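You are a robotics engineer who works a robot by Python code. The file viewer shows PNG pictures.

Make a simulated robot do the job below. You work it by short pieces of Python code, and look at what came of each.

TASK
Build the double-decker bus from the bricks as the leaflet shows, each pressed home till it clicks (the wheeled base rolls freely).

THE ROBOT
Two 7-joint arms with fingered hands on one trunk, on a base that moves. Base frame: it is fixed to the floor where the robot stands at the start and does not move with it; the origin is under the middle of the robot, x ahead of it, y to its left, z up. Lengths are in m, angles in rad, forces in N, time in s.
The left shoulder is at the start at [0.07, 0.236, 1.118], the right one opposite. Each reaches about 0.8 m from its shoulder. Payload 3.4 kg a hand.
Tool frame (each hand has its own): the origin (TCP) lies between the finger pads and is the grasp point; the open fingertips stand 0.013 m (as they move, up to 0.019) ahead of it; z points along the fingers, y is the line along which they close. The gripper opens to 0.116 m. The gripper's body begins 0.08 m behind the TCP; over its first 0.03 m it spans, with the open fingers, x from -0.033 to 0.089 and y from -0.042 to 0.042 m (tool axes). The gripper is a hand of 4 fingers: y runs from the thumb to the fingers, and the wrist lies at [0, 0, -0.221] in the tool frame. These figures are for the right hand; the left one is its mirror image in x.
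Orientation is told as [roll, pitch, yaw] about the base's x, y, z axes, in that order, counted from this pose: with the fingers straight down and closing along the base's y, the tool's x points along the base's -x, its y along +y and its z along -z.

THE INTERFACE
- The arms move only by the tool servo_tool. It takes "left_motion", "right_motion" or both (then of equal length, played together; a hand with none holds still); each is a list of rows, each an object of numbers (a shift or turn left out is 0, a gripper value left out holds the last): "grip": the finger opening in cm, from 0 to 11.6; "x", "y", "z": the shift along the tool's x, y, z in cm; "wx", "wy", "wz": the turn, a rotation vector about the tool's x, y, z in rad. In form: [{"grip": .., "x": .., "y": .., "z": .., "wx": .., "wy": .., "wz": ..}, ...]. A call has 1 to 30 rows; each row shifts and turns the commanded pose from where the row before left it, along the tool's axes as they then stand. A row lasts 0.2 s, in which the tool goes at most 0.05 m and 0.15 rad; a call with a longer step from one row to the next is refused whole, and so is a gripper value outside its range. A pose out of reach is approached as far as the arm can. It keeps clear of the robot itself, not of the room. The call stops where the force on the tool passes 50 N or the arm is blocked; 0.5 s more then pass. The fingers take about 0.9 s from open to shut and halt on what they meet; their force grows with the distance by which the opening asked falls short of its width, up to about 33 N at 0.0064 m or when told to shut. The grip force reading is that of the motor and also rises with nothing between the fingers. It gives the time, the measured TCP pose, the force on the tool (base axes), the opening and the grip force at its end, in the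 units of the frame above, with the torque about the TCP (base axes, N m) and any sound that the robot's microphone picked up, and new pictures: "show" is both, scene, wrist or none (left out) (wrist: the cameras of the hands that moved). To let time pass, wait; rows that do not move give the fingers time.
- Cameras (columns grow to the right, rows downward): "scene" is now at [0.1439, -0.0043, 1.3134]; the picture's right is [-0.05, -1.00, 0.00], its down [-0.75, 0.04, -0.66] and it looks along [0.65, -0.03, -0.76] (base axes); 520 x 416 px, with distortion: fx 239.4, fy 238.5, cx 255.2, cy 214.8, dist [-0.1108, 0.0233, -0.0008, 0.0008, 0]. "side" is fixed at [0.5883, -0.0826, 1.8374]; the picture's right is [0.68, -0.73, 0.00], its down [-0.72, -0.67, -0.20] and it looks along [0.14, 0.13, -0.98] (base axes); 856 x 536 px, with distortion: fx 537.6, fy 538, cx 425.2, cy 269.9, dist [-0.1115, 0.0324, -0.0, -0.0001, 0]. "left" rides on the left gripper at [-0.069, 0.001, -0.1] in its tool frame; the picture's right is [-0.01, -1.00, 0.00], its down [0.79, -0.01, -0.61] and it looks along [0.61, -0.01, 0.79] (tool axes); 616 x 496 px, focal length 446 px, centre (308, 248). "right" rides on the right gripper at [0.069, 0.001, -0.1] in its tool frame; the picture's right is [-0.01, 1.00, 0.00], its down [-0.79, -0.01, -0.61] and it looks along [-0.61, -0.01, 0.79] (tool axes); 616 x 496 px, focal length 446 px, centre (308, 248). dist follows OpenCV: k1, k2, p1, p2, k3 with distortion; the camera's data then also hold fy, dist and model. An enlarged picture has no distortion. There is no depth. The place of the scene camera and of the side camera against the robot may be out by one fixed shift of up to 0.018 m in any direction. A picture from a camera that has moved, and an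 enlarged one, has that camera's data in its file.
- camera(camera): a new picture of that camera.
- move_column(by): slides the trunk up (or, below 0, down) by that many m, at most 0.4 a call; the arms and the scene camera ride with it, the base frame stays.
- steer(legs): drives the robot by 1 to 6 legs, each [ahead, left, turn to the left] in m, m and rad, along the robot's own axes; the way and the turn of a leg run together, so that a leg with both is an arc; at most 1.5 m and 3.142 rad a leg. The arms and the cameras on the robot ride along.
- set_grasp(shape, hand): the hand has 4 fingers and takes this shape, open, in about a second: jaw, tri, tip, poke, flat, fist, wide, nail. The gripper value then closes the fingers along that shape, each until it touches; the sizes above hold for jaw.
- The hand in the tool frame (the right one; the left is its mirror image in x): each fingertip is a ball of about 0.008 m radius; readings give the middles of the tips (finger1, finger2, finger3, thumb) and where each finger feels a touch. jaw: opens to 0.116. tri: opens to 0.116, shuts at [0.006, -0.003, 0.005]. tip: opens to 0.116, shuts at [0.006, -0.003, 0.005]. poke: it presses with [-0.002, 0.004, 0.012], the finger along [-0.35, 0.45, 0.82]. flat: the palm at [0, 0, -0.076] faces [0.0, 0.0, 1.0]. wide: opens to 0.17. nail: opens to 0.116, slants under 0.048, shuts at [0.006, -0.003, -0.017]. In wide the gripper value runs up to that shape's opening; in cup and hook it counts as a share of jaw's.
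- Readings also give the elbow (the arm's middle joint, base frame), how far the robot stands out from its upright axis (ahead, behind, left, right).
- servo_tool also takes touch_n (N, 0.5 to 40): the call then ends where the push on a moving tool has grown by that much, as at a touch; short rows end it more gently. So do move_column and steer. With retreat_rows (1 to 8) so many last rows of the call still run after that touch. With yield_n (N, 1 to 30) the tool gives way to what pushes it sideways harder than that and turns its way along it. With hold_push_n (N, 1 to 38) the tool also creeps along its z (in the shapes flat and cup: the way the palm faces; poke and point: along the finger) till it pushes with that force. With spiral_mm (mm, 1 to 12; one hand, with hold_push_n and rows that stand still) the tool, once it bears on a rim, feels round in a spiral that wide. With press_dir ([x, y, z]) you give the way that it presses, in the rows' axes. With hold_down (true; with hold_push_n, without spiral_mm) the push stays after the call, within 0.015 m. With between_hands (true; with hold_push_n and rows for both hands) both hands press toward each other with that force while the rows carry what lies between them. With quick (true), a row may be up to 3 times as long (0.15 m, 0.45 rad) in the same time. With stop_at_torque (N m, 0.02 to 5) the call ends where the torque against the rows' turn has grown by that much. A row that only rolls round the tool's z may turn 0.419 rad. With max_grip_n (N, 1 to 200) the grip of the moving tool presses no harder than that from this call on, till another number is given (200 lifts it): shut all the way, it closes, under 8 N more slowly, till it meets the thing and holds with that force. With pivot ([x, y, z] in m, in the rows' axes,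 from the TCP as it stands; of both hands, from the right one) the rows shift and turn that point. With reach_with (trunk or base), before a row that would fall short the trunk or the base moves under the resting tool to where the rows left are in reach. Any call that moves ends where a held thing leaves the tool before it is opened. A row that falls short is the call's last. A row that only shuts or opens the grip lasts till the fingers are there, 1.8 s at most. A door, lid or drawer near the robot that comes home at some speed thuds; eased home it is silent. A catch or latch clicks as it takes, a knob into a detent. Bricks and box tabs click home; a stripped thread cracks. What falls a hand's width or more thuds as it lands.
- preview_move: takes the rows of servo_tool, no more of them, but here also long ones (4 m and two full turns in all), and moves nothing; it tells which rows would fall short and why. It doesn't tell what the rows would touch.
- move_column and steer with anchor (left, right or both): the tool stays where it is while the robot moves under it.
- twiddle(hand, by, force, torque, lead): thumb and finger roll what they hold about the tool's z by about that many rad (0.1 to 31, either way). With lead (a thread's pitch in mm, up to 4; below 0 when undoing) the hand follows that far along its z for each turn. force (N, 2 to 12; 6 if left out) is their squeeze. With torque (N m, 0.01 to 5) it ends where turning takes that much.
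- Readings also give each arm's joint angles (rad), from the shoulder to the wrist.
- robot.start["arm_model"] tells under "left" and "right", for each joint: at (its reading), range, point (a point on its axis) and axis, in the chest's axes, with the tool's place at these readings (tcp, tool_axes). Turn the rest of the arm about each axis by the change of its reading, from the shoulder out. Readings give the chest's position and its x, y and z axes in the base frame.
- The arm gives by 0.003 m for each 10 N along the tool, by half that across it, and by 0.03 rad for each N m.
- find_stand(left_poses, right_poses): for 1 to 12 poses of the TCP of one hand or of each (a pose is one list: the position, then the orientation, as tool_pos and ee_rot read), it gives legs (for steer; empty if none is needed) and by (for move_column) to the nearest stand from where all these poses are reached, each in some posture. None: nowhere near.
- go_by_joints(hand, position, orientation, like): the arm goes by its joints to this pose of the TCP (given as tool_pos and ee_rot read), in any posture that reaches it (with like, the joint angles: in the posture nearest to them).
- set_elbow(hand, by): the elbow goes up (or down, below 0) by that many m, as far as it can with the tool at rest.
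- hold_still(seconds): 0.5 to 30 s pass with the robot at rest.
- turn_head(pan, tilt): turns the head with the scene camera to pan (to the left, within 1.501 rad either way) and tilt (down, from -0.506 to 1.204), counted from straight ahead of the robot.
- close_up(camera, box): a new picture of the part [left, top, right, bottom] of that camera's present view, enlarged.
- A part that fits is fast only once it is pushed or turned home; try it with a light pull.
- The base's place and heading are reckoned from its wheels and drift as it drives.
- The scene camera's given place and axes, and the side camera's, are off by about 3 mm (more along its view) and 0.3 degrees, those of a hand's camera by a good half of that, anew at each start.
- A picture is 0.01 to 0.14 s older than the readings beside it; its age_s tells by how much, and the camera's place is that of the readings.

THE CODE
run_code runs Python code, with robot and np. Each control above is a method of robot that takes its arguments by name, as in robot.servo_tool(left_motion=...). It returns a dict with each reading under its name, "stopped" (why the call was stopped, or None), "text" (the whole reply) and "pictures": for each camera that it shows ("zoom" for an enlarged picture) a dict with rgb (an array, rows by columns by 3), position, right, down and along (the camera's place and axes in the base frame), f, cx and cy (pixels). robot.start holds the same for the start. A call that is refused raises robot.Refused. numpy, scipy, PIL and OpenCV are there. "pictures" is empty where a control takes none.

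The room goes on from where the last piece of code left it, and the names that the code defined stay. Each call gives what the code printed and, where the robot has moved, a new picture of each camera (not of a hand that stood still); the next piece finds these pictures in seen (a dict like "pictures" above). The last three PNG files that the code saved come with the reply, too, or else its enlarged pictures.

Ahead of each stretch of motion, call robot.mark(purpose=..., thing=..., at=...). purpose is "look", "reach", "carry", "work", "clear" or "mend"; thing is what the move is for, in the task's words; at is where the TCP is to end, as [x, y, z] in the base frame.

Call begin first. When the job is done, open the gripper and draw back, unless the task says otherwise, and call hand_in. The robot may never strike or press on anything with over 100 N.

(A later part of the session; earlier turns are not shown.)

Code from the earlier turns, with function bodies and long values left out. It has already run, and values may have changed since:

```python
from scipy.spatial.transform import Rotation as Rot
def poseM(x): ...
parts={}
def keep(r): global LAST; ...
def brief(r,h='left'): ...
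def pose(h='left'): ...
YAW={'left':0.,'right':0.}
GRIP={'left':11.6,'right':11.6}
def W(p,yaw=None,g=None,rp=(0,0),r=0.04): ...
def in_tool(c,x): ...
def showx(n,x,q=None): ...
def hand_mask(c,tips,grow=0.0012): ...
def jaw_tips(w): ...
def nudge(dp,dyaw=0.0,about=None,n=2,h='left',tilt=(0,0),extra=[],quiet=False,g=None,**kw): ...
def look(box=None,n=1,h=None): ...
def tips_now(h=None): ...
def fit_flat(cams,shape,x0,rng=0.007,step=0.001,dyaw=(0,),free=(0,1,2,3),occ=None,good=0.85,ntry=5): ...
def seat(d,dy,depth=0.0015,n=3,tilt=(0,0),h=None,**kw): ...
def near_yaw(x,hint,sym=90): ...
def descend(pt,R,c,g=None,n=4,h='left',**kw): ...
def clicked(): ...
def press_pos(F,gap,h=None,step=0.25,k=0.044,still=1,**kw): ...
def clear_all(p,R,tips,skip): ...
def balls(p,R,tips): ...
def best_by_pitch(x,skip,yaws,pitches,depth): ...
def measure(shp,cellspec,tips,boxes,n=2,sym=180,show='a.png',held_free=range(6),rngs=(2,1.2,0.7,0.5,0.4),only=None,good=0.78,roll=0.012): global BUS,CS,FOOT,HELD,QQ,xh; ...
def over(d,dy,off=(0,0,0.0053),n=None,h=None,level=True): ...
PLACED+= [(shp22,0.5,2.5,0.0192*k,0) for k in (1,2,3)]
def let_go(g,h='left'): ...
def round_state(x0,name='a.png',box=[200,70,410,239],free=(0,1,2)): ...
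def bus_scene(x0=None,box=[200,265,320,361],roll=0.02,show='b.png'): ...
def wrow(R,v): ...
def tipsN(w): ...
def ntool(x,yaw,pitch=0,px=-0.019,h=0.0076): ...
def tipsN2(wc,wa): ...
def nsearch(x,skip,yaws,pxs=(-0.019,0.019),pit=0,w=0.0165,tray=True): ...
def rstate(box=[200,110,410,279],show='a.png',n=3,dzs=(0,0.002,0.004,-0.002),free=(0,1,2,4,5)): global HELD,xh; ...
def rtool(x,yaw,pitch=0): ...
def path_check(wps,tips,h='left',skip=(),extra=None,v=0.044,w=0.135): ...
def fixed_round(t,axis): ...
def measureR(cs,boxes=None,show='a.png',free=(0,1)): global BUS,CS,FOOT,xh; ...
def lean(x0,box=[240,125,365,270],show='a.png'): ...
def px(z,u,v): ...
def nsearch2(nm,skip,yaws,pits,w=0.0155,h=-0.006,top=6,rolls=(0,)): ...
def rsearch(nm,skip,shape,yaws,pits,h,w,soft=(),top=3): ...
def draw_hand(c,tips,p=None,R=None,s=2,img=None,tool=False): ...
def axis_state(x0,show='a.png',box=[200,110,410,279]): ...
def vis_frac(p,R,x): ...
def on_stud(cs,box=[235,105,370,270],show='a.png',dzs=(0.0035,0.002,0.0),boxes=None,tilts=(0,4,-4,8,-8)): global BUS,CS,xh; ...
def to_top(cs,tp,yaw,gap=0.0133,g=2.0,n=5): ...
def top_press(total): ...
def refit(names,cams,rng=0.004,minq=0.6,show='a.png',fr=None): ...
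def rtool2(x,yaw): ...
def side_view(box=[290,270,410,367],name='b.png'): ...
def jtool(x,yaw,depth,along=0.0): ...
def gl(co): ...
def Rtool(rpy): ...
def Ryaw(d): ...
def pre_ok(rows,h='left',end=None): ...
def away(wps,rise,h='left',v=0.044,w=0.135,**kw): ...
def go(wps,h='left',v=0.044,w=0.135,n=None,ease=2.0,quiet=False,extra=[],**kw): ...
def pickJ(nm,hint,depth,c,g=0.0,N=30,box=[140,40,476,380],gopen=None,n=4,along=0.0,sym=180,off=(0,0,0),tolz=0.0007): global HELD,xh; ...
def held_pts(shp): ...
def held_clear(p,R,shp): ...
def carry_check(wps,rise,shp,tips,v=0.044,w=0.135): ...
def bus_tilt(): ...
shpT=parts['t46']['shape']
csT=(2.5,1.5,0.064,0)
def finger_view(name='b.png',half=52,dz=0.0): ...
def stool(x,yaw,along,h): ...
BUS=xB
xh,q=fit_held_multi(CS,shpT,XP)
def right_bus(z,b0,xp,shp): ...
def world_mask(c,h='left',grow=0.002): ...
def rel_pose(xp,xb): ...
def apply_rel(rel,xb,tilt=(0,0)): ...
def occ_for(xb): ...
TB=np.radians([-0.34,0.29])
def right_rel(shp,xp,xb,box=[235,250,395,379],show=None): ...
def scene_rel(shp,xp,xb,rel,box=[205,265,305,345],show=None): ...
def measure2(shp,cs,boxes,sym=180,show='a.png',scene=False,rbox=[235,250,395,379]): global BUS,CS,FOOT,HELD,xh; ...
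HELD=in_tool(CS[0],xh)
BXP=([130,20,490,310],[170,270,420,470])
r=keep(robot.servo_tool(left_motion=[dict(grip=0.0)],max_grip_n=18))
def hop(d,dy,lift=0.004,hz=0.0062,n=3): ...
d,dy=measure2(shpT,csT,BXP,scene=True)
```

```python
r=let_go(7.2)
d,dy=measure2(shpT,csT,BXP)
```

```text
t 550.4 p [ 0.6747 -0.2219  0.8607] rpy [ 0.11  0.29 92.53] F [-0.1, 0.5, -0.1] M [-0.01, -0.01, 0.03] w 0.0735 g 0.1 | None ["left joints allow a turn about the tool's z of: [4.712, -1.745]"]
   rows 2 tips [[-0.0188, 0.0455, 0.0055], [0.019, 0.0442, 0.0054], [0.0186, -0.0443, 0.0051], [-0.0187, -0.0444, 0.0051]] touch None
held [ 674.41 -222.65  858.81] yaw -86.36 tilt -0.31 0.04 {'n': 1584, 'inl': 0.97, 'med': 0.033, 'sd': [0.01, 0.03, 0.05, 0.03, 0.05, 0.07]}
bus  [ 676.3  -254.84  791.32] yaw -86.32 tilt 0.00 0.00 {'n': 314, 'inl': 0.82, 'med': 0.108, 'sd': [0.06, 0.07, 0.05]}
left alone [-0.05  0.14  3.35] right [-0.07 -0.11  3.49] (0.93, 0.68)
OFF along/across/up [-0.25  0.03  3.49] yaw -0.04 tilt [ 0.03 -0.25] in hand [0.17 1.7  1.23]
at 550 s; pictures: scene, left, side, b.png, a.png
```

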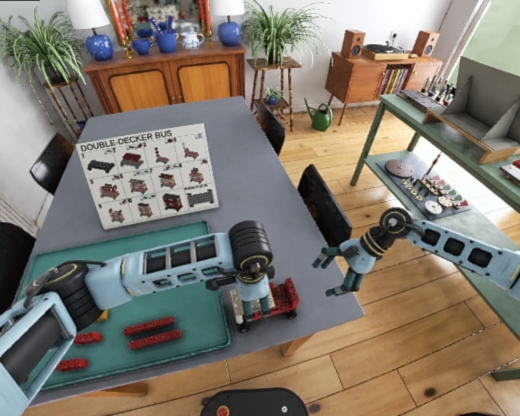

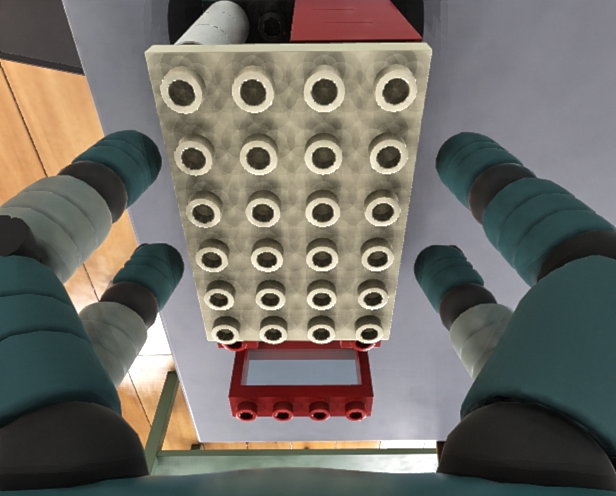

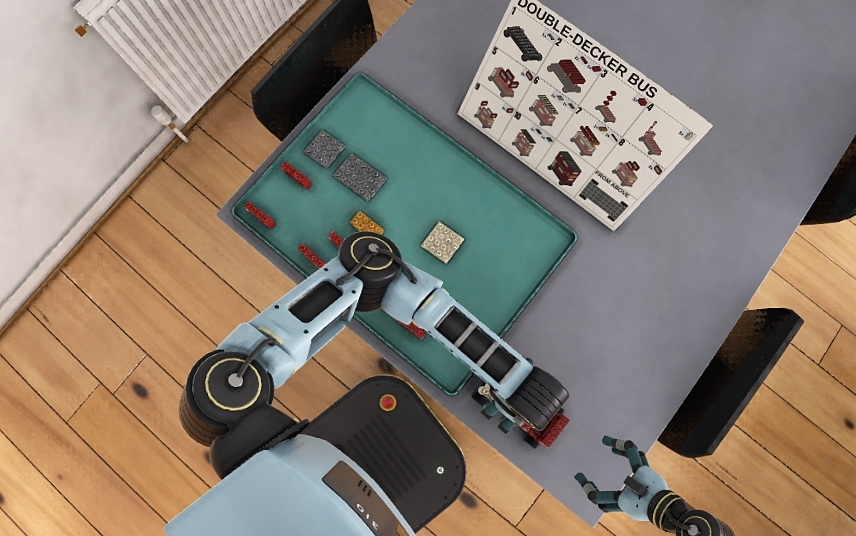

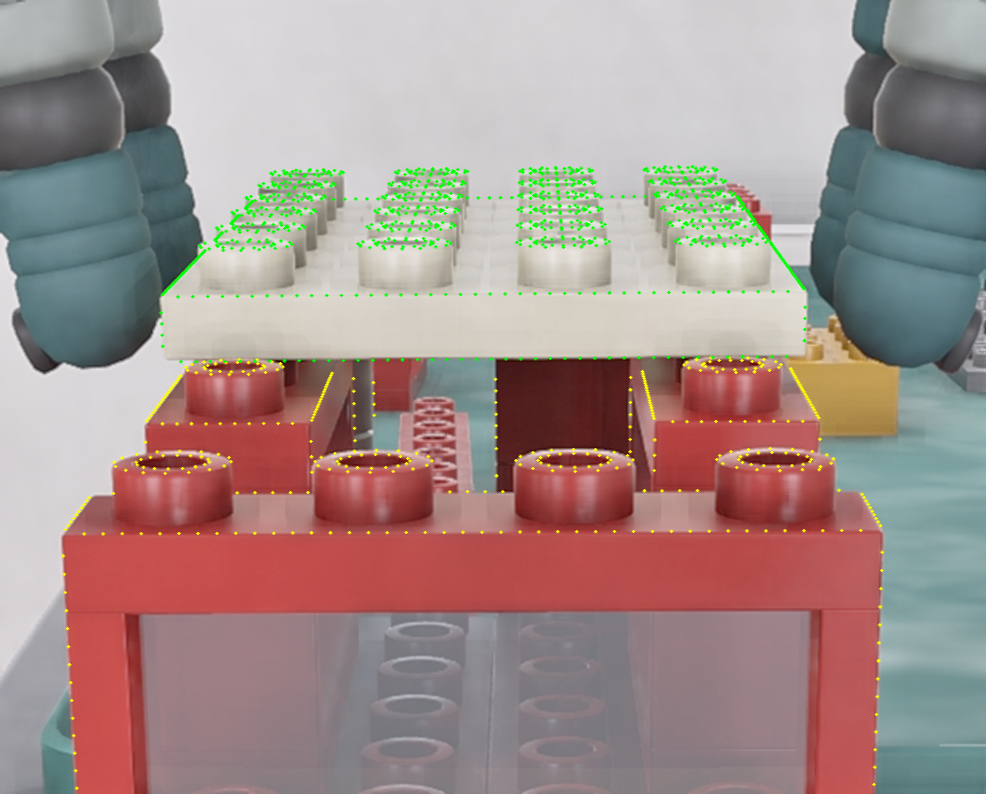

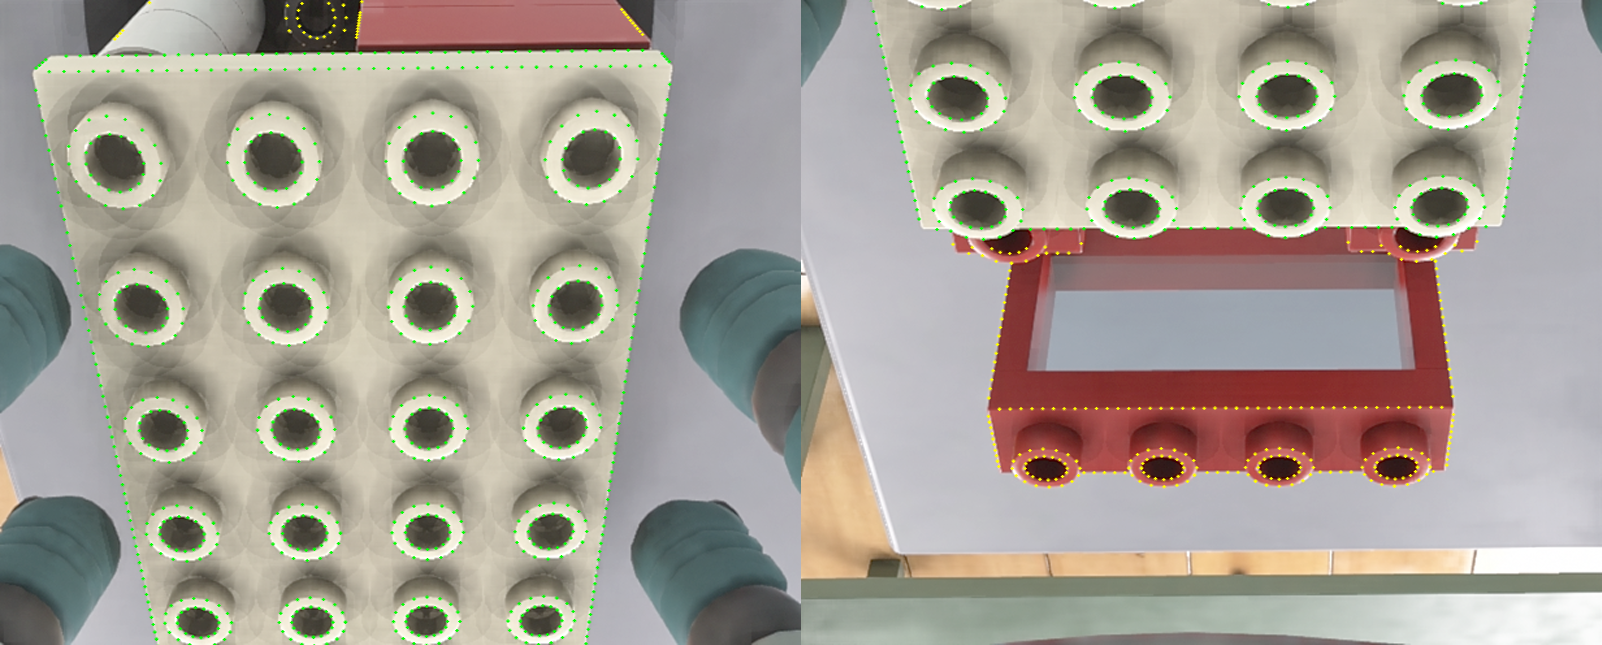

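```python
robot.mark(purpose='work',thing='press the tan 4x6 plate home',at=[0.674,-0.222,0.866])
rows=[dict(z=-0.9,y=0.07),dict(z=-1.15,y=0.07),dict(z=0.0),dict(grip=3.7),dict(z=0.3),dict(z=0.25),dict(z=0.0)]
r=keep(robot.servo_tool(left_motion=rows)); GRIP['left']=3.7; brief(r); print(tips_now())
HELD=(HELD[0]+[0,-0.0014,0.015],HELD[1])
d,dy=measure2(shpT,csT,BXP)
```

```text
t 553.4 p [ 0.6733 -0.2212  0.8759] rpy [ 0.    0.23 92.53] F [0.2, 0.4, 1.7] M [0.06, -0.02, 0.0] w 0.0369 g 0.1 | None ['left_touch: [[-0.0201, 0.028, 0.0125], -, -, [-0.0199, -0.0257, 0.0124]]', "left joints allow a turn about the tool's z of: [4.712, -1.745]"]
[[-0.0184, 0.0267, 0.0054], [0.0189, 0.0262, 0.0051], [0.0193, -0.027, 0.0052], [-0.0188, -0.0262, 0.0046]]
held [ 674.02 -222.03  859.02] yaw -86.55 tilt -0.27 -0.01 {'n': 1230, 'inl': 0.94, 'med': 0.04, 'sd': [0.02, 0.04, 0.07, 0.03, 0.07, 0.11]}
bus  [ 675.88 -254.13  791.57] yaw -86.52 tilt 0.00 0.00 {'n': 312, 'inl': 0.85, 'med': 0.11, 'sd': [0.06, 0.06, 0.05]}
left alone [-0.87  0.14  4.03] right [-0.88 -0.08  3.45] (0.93, 0.68)
OFF along/across/up [-0.16  0.01  3.45] yaw -0.03 tilt [ 0.07 -0.3 ] in hand [ 1.010e+00 -1.000e-02  1.693e+01]
at 554 s; pictures: scene, left, side, b.png, a.png
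```

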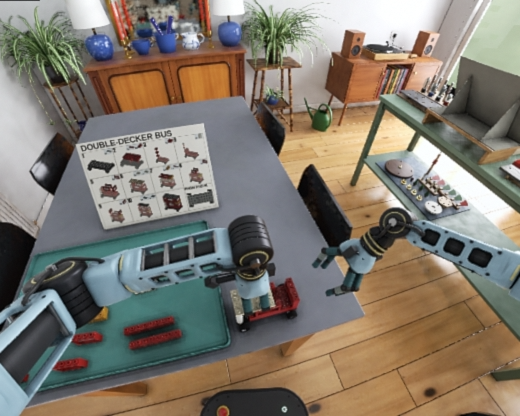

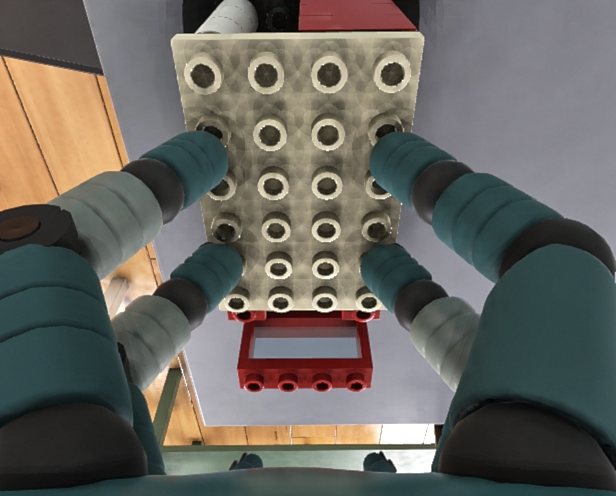

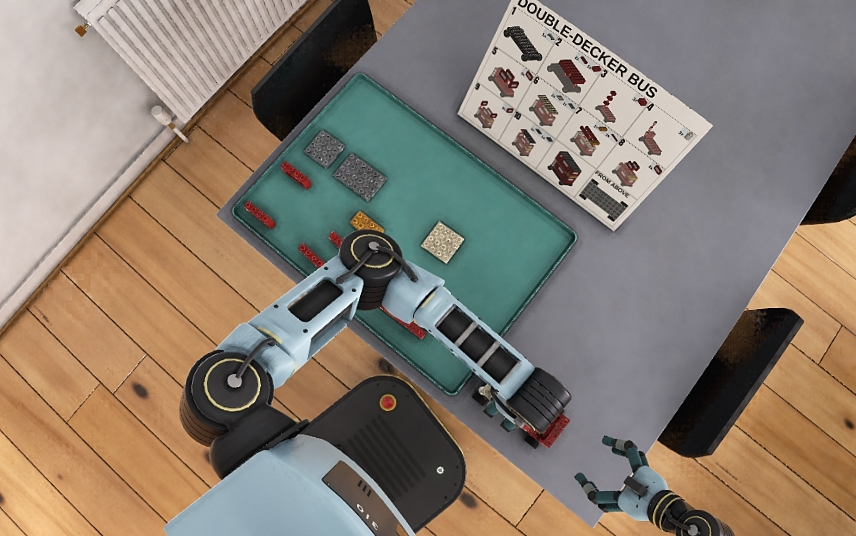

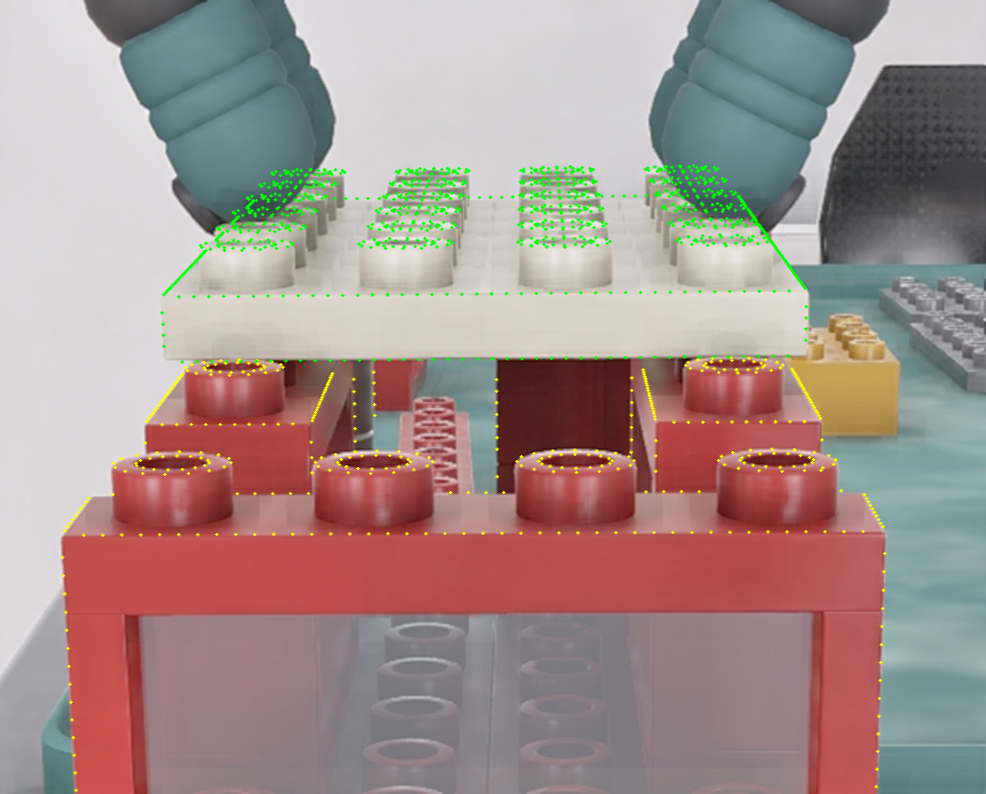

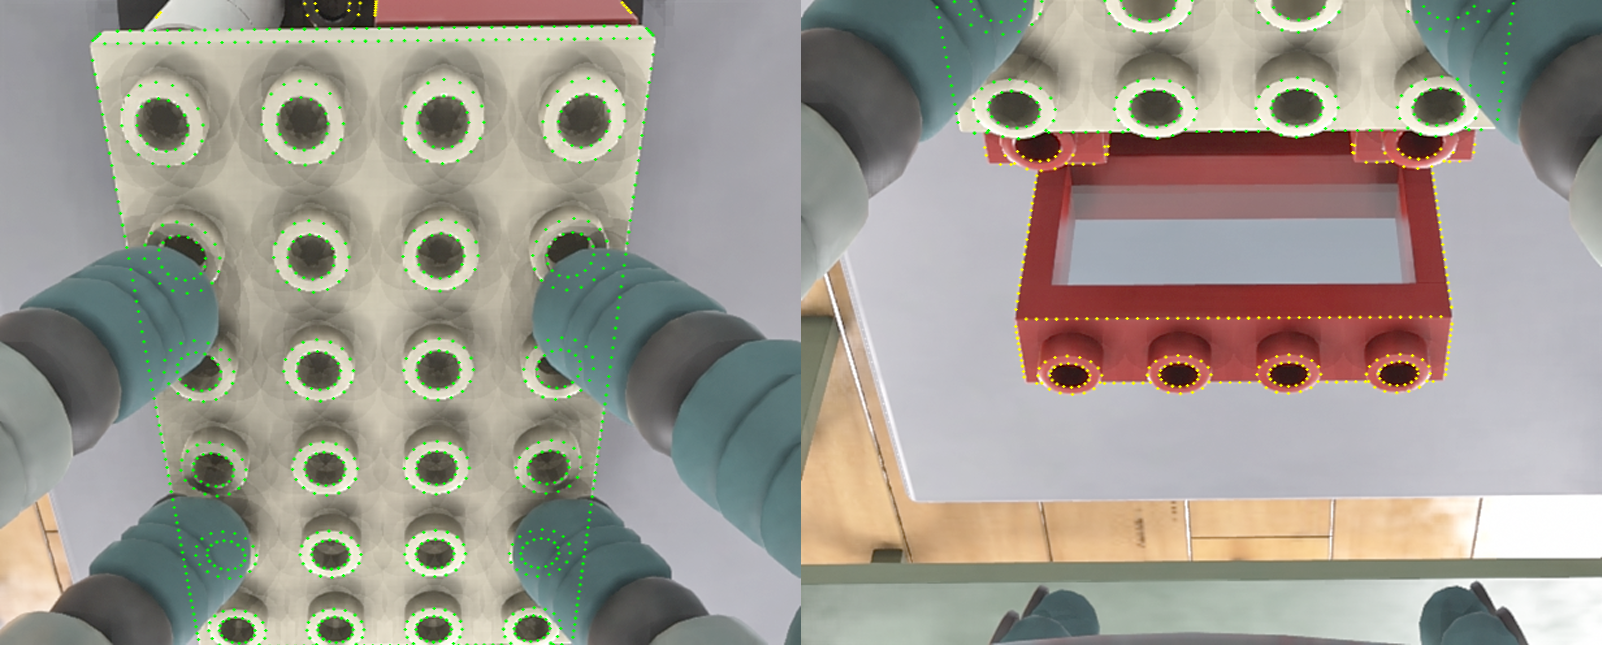

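```python
ck=press_pos(32,0.0035+0.001); print(ck,tips_now())
HELD=(HELD[0]+[0,0,-0.003],HELD[1])
d,dy=measure2(shpT,csT,BXP)
```

```text
t 555.5 p [ 0.6726 -0.2219  0.8711] rpy [-1.100e-01 -6.000e-02  9.248e+01] F [-0.8, 0.5, 36.0] M [0.42, 0.04, 0.11] w 0.0386 g 0.0 | None ['left_touch: [[-0.0185, 0.027, 0.0114], [0.0213, 0.0259, 0.0107], [0.0219, -0.0262, 0.0106], [-0.02, -0.0264, 0.0109]]', "left joints allow a turn about the tool's z of: [4.712, -1.745]"]
False [[-0.0185, 0.0272, 0.004], [0.0185, 0.0262, 0.0036], [0.0193, -0.027, 0.0052], [-0.0186, -0.0263, 0.0045]]
held [ 674.   -225.11  855.83] yaw -86.49 tilt -0.83 -0.08 {'n': 1184, 'inl': 0.94, 'med': 0.037, 'sd': [0.02, 0.05, 0.08, 0.03, 0.07, 0.11]}
bus  [ 675.91 -257.25  791.55] yaw -86.43 tilt 0.00 0.00 {'n': 339, 'inl': 0.84, 'med': 0.093, 'sd': [0.05, 0.05, 0.05]}
left alone [-0.84  0.16  0.81] right [-0.86 -0.03  0.29] (0.91, 0.72)
OFF along/across/up [-0.2   0.04  0.29] yaw -0.06 tilt [-0.49 -0.37] in hand [ 1.12 -0.47 15.35]
at 556 s; pictures: scene, left, side, b.png, a.png
```

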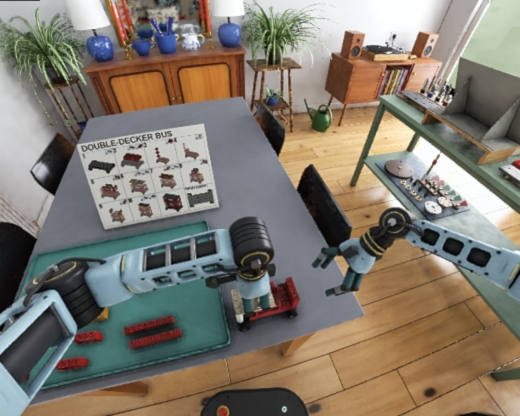

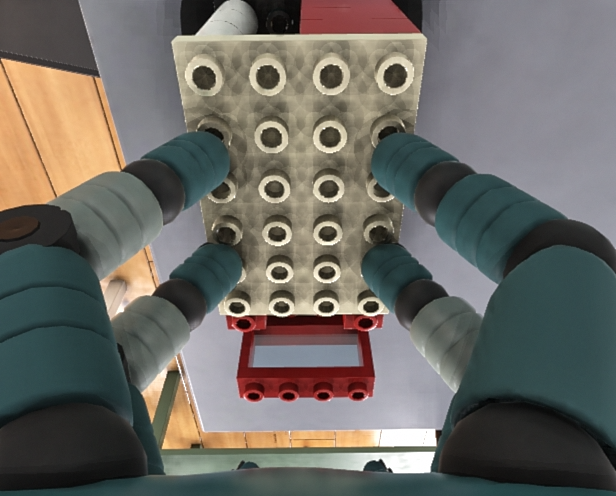

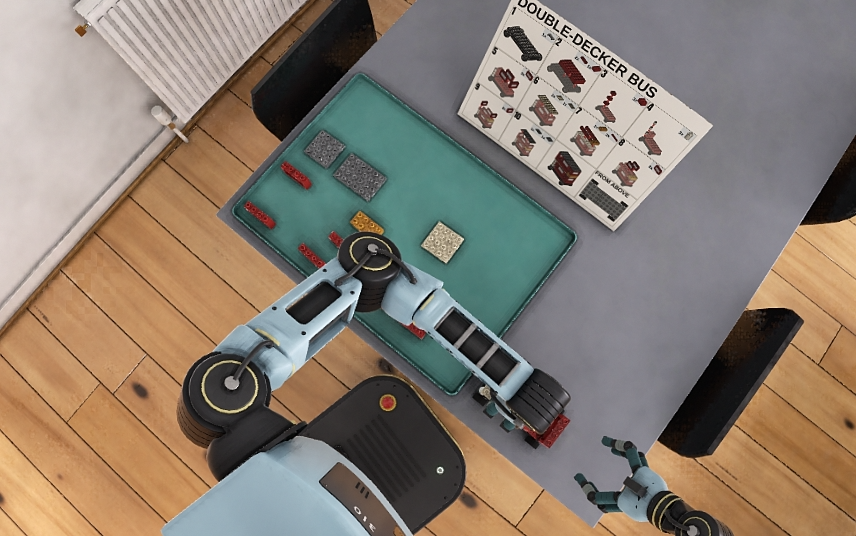

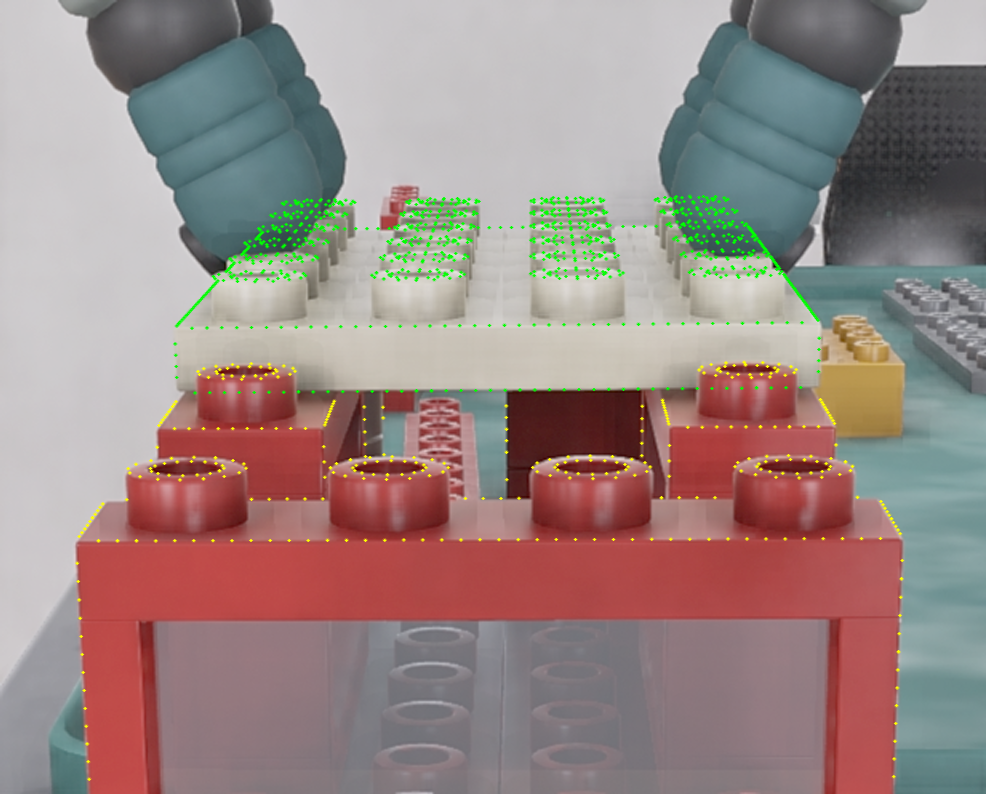

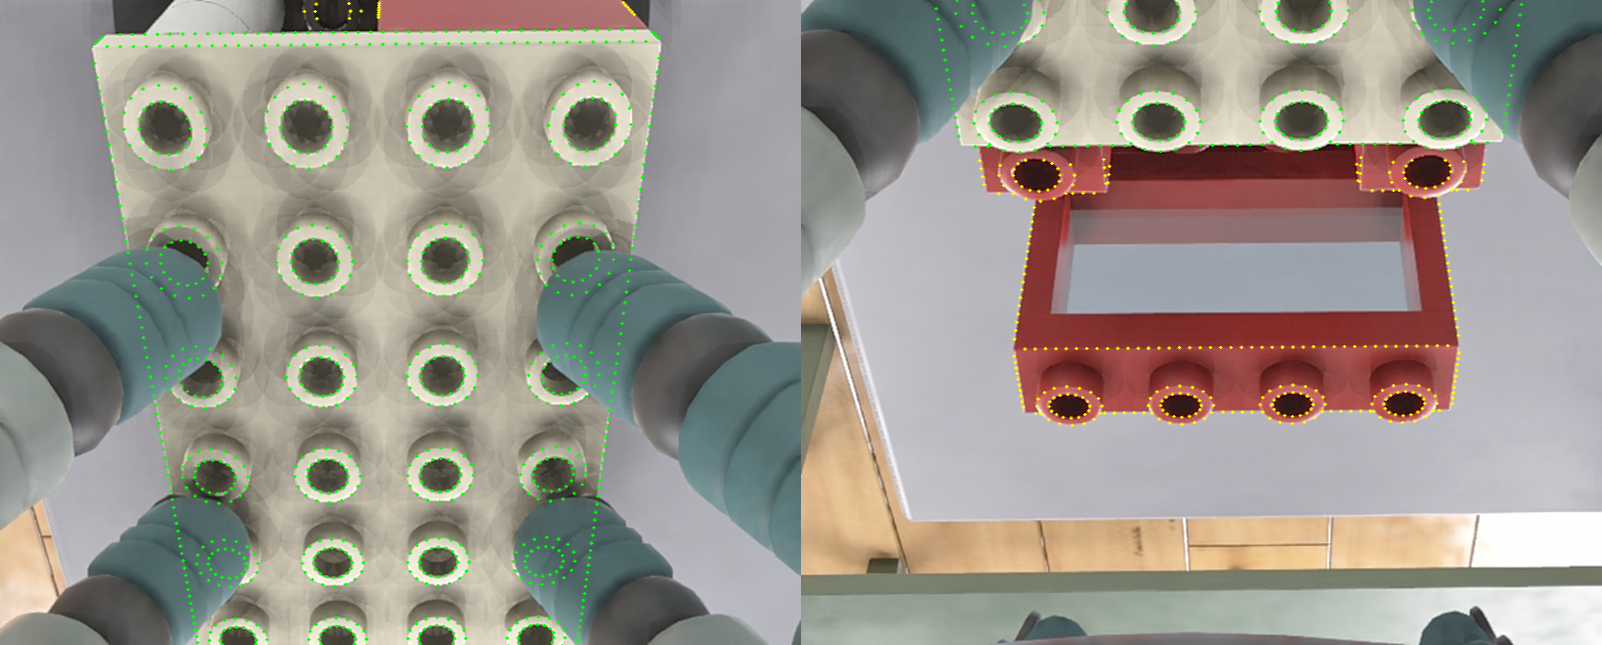

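```python
p,R=pose('left')
r=nudge([0,0,0.0],0,about=p+[0,0,-0.012],n=3,tilt=(2.2,0),extra=[dict(z=0.0)]); print(clicked(),tips_now())
d,dy=measure2(shpT,csT,BXP)
```

```text
t 556.5 p [ 0.6733 -0.2242  0.8705] rpy [-0.23 -1.66 92.53] F [-0.4, -0.8, 33.6] M [0.32, 0.16, 0.17] w 0.0371 g 0.0 | None ['left_touch: [[-0.0196, 0.0253, 0.0116], [0.0219, 0.025, 0.0106], [0.0205, -0.0268, 0.0109], [-0.0206, -0.0273, 0.0117]]', "left joints allow a turn about the tool's z of: [4.712, -1.745]", 'heard: click']
True [[-0.0188, 0.0258, 0.0057], [0.0185, 0.0262, 0.0036], [0.0193, -0.027, 0.0052], [-0.0178, -0.0267, 0.0044]]
held [ 673.64 -224.55  855.86] yaw -86.54 tilt -0.23 -0.04 {'n': 1198, 'inl': 0.94, 'med': 0.039, 'sd': [0.02, 0.04, 0.07, 0.03, 0.07, 0.11]}
bus  [ 675.53 -256.54  791.9 ] yaw -86.46 tilt 0.00 0.00 {'n': 375, 'inl': 0.81, 'med': 0.091, 'sd': [0.05, 0.05, 0.05]}
left alone [-0.68  0.13  0.49] right [-0.68  0.02 -0.03] (0.91, 0.66)
OFF along/across/up [-0.05  0.05 -0.03] yaw -0.08 tilt [ 0.11 -0.33] in hand [ 1.23 -0.63 15.44]
at 557 s; pictures: scene, side, b.png, a.png
```

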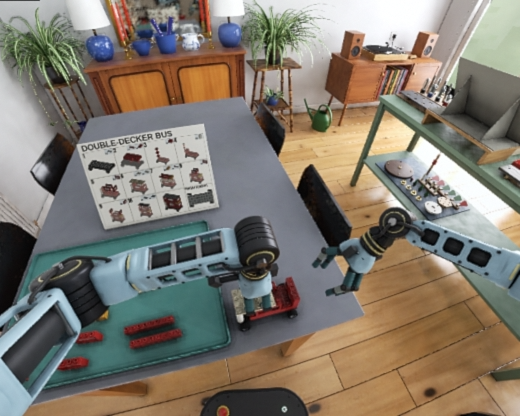

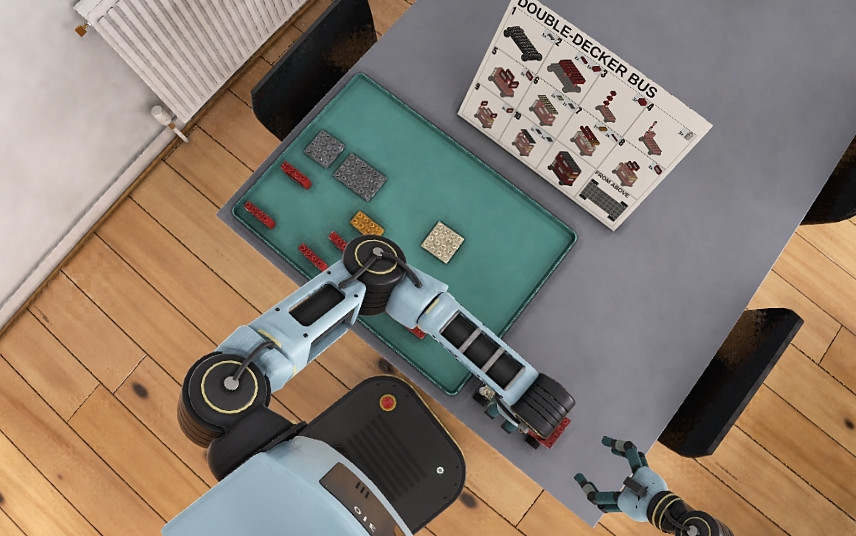

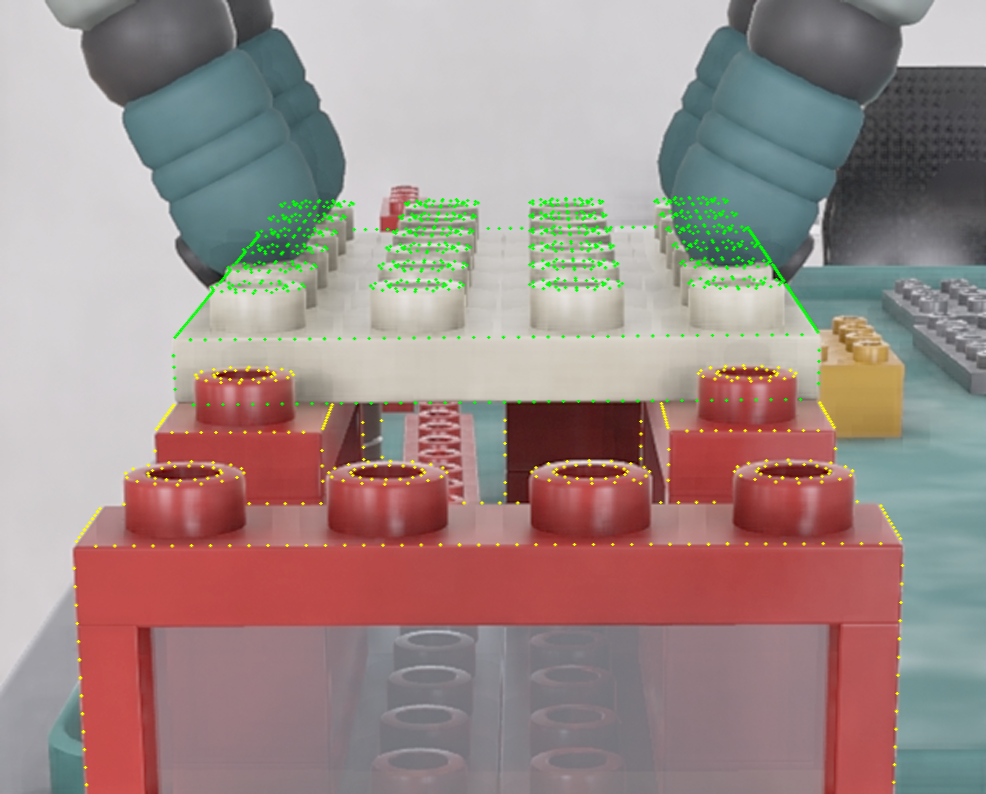

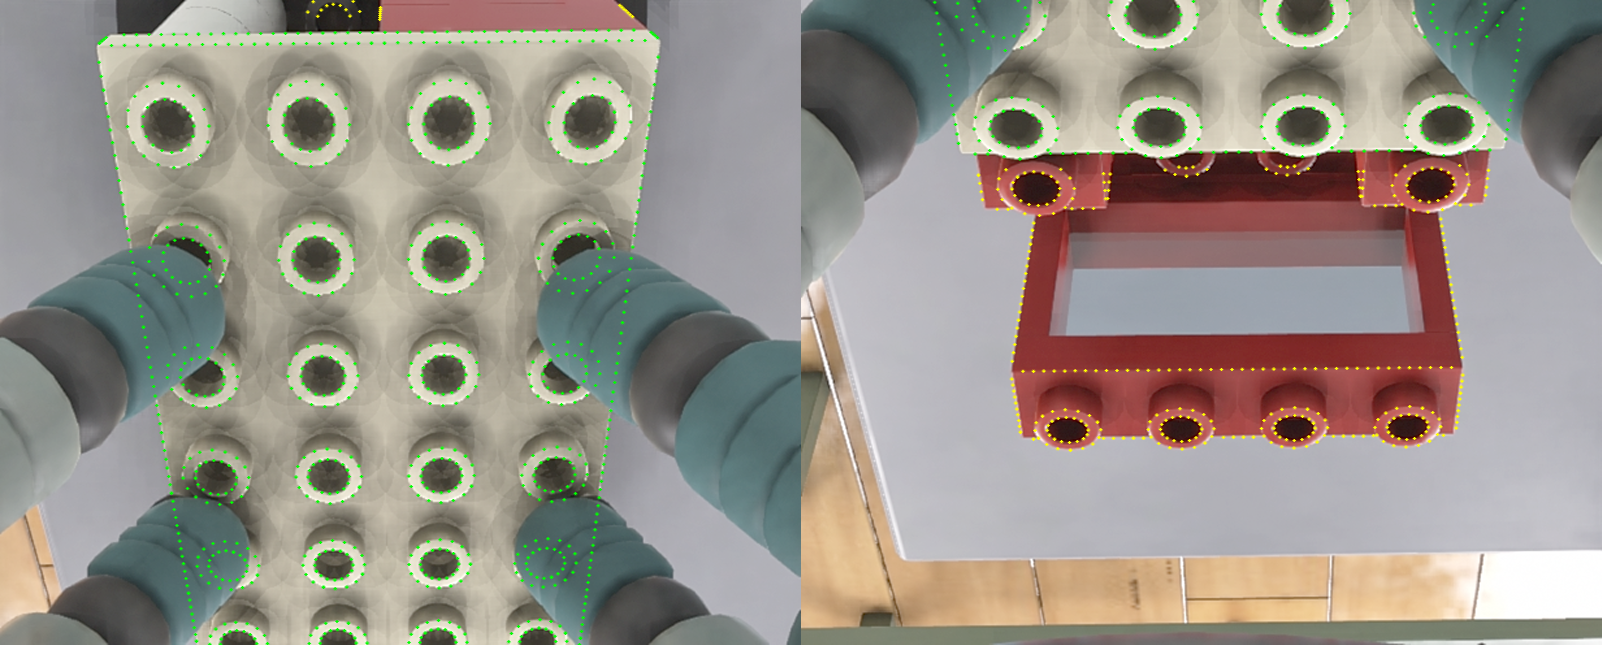

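```python
PLACED.append((shpT,)+csT)
robot.mark(purpose='clear',thing='tan 4x6 plate',at=[0.674,-0.215,0.90])
p,R=pose('left')
r=keep(robot.servo_tool(left_motion=[wrow(R,[0,0,v]) for v in (0.006,0.006,0.004,0.010,0.014)])); brief(r)
r=keep(robot.set_grasp(shape='nail',hand='left')); GRIP['left']=11.6
xs=bus_scene(show=None)
shpQ=parts['t44']['shape']; x=parts['t44']['x']; yw=near_yaw(x,94,180)
pg,Rg=stool(x,yw,0.008,-0.0057); print(pg,yw)
robot.mark(purpose='reach',thing='tan 4x4 plate',at=list(map(float,pg)))
wps=[W([0.74,-0.06,0.885],yaw=yw,g=3.0,r=0.06),W(pg+[-0.005,-0.005,0.055],yaw=yw,g=2.3,r=0.03),W(pg+[0,0,0.020],yaw=yw,g=2.3)]
carry_check(wps,0.0,None,jaw_tips(0.06))
go(wps); print(tips_now())
cz=look([120,0,500,330],3); cz['mask']=hand_mask(cz,tips_now()); refit(['t44'],[cz],fr=(0,1,2,3))
z=finger_view(dz=0.012)
```

```text
t 558.1 p [ 0.674  -0.2224  0.8995] rpy [-6.000e-02 -1.950e+00  9.202e+01] F [-0.7, -0.1, -0.4] M [0.02, 0.02, 0.0] w 0.0362 g 0.1 | None ["left joints allow a turn about the tool's z of: [4.712, -1.571]"]
bus scene [ 675.75 -260.5   788.5 ] yaw -86.46 tilt 0.00 0.00 {'n': 1653, 'inl': 0.38, 'med': 0.215, 'sd': [0.02, 0.02, 0.02]}
[0.81455077 0.06416258 0.765     ] 96.55379033877824
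rows 11 part [] hand [(3.0, 't44', 10), (21.0, 'bus13', 2), (69.2, 'l8A', 6)]
t 562.4 p [0.8133 0.0656 0.7835] rpy [ 0.17 -0.11 96.77] F [-0.2, 0.4, 0.1] M [0.03, 0.0, 0.02] w 0.0236 g 0.0 | None ["left joints allow a turn about the tool's z of: [3.84, -2.618]"]
   err mm [-1.25  1.44 -1.5 ] rows 11
[[-0.019, 0.0194, -0.0176], [0.0184, 0.0204, -0.0176], [0.0197, -0.0206, -0.0183], [-0.0189, -0.0178, -0.0181]]
t44 [814.86  72.1  771.17] yaw -83.38 tilt 0.00 0.00 {'n': 751, 'inl': 0.99, 'med': 0.039, 'sd': [0.02, 0.04, 0.08, 0.05]}
    moved [ 1.2 -0.   0.5]
at 562 s; pictures: scene, left, side, a.png, b.png
```

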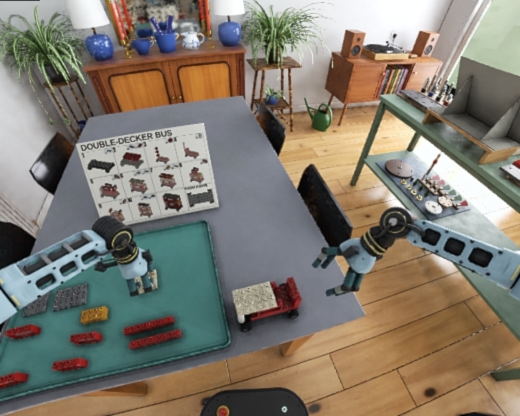

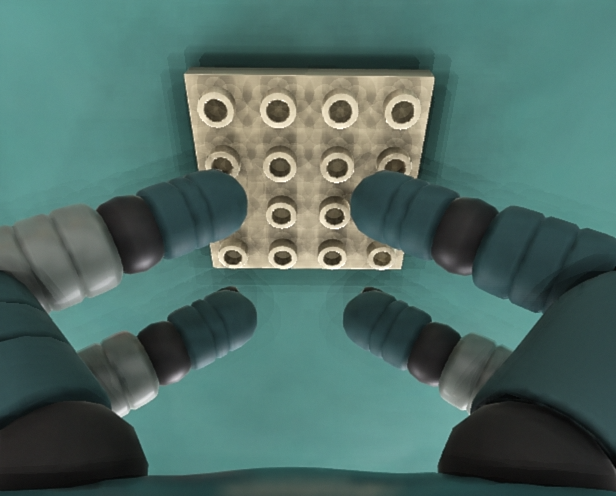

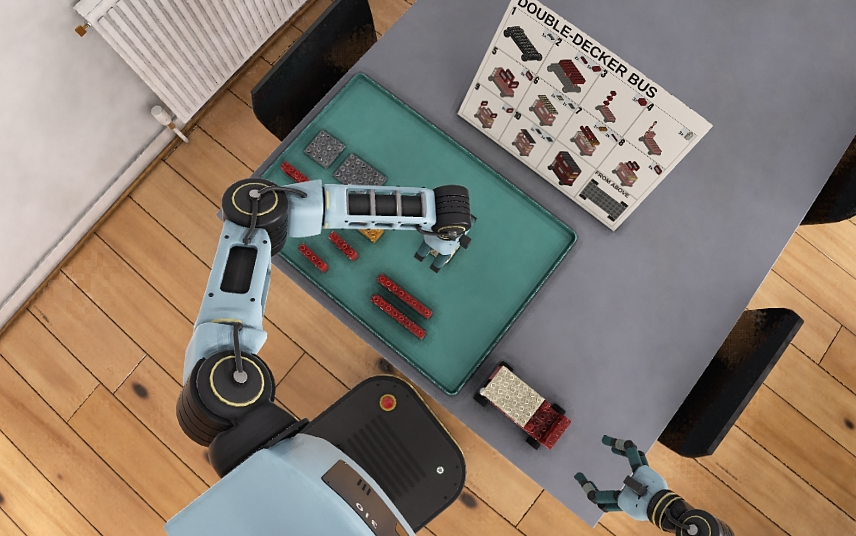

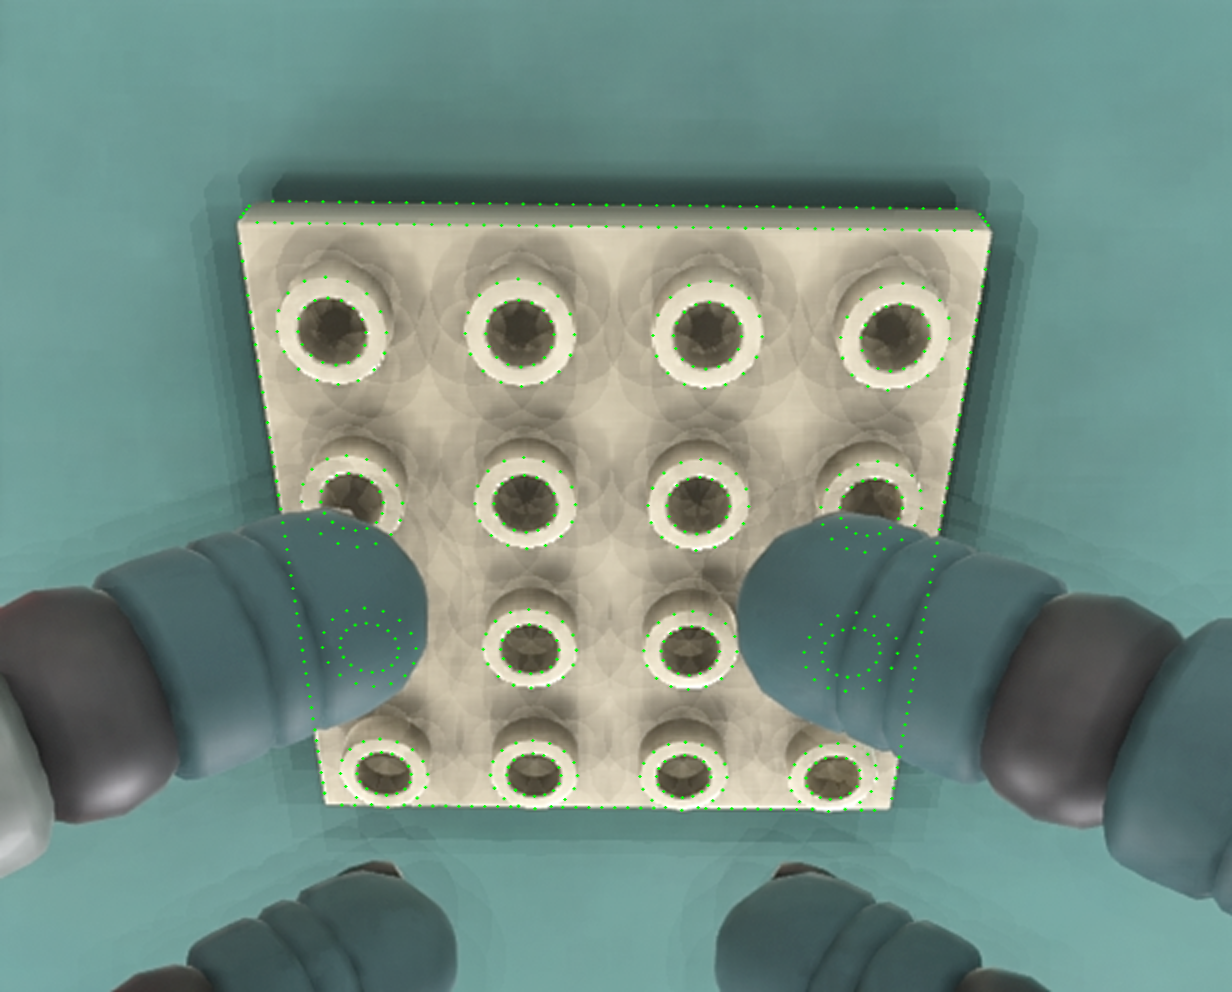

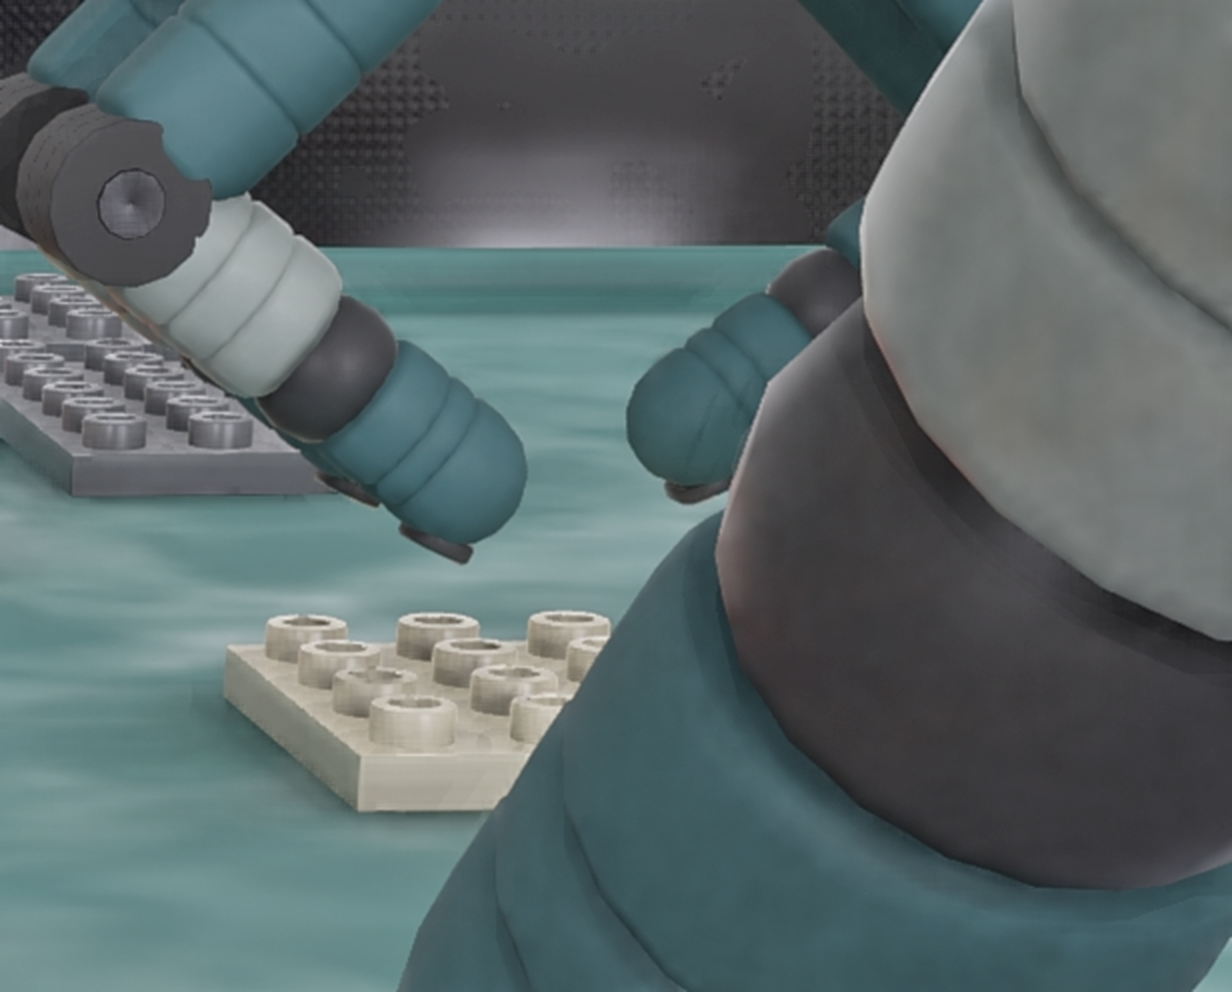

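```python
x=parts['t44']['x']; pg,Rg=stool(x,near_yaw(x,94,180),0.008,-0.0040); pg=pg+Rg@[0,-0.0003,0]
descend(pg,Rg,cz,g=2.0,n=4); print(tips_now())
c=look([120,40,500,400],2); c['mask']=hand_mask(c,tips_now()); x,q=fit_flat([c],shpQ,x,rng=0.003,free=(0,1,2,3)); showx('t44',x,q); print((in_tool(c,x)[0]*1000).round(2),in_tool(c,x)[1].round(3))
z=finger_view(dz=0.008,half=36)
```

```text
move [  2.6  -0.4 -16.7] [-0.17 -0.21 -0.02]
t 563.5 p [0.8154 0.0643 0.7675] rpy [-0.11  0.   96.77] F [0.4, -0.8, -0.2] M [0.0, -0.02, 0.0] w 0.0195 g 0.1 | None ["left joints allow a turn about the tool's z of: [3.84, -2.618]"]
[[-0.0193, 0.0182, -0.0168], [0.0191, 0.0178, -0.018], [0.0185, -0.0179, -0.0181], [-0.0189, -0.0174, -0.0174]]
t44 [813.42  72.39 770.68] yaw -83.31 tilt 0.00 0.00 {'n': 679, 'inl': 0.93, 'med': 0.059, 'sd': [0.03, 0.06, 0.09, 0.06]}
[-8.07  0.16 -3.77] [[ 1.     0.001  0.   ]
 [ 0.001 -1.    -0.002]
 [ 0.     0.002 -1.   ]]
at 563 s; pictures: scene, left, side, b.png
```

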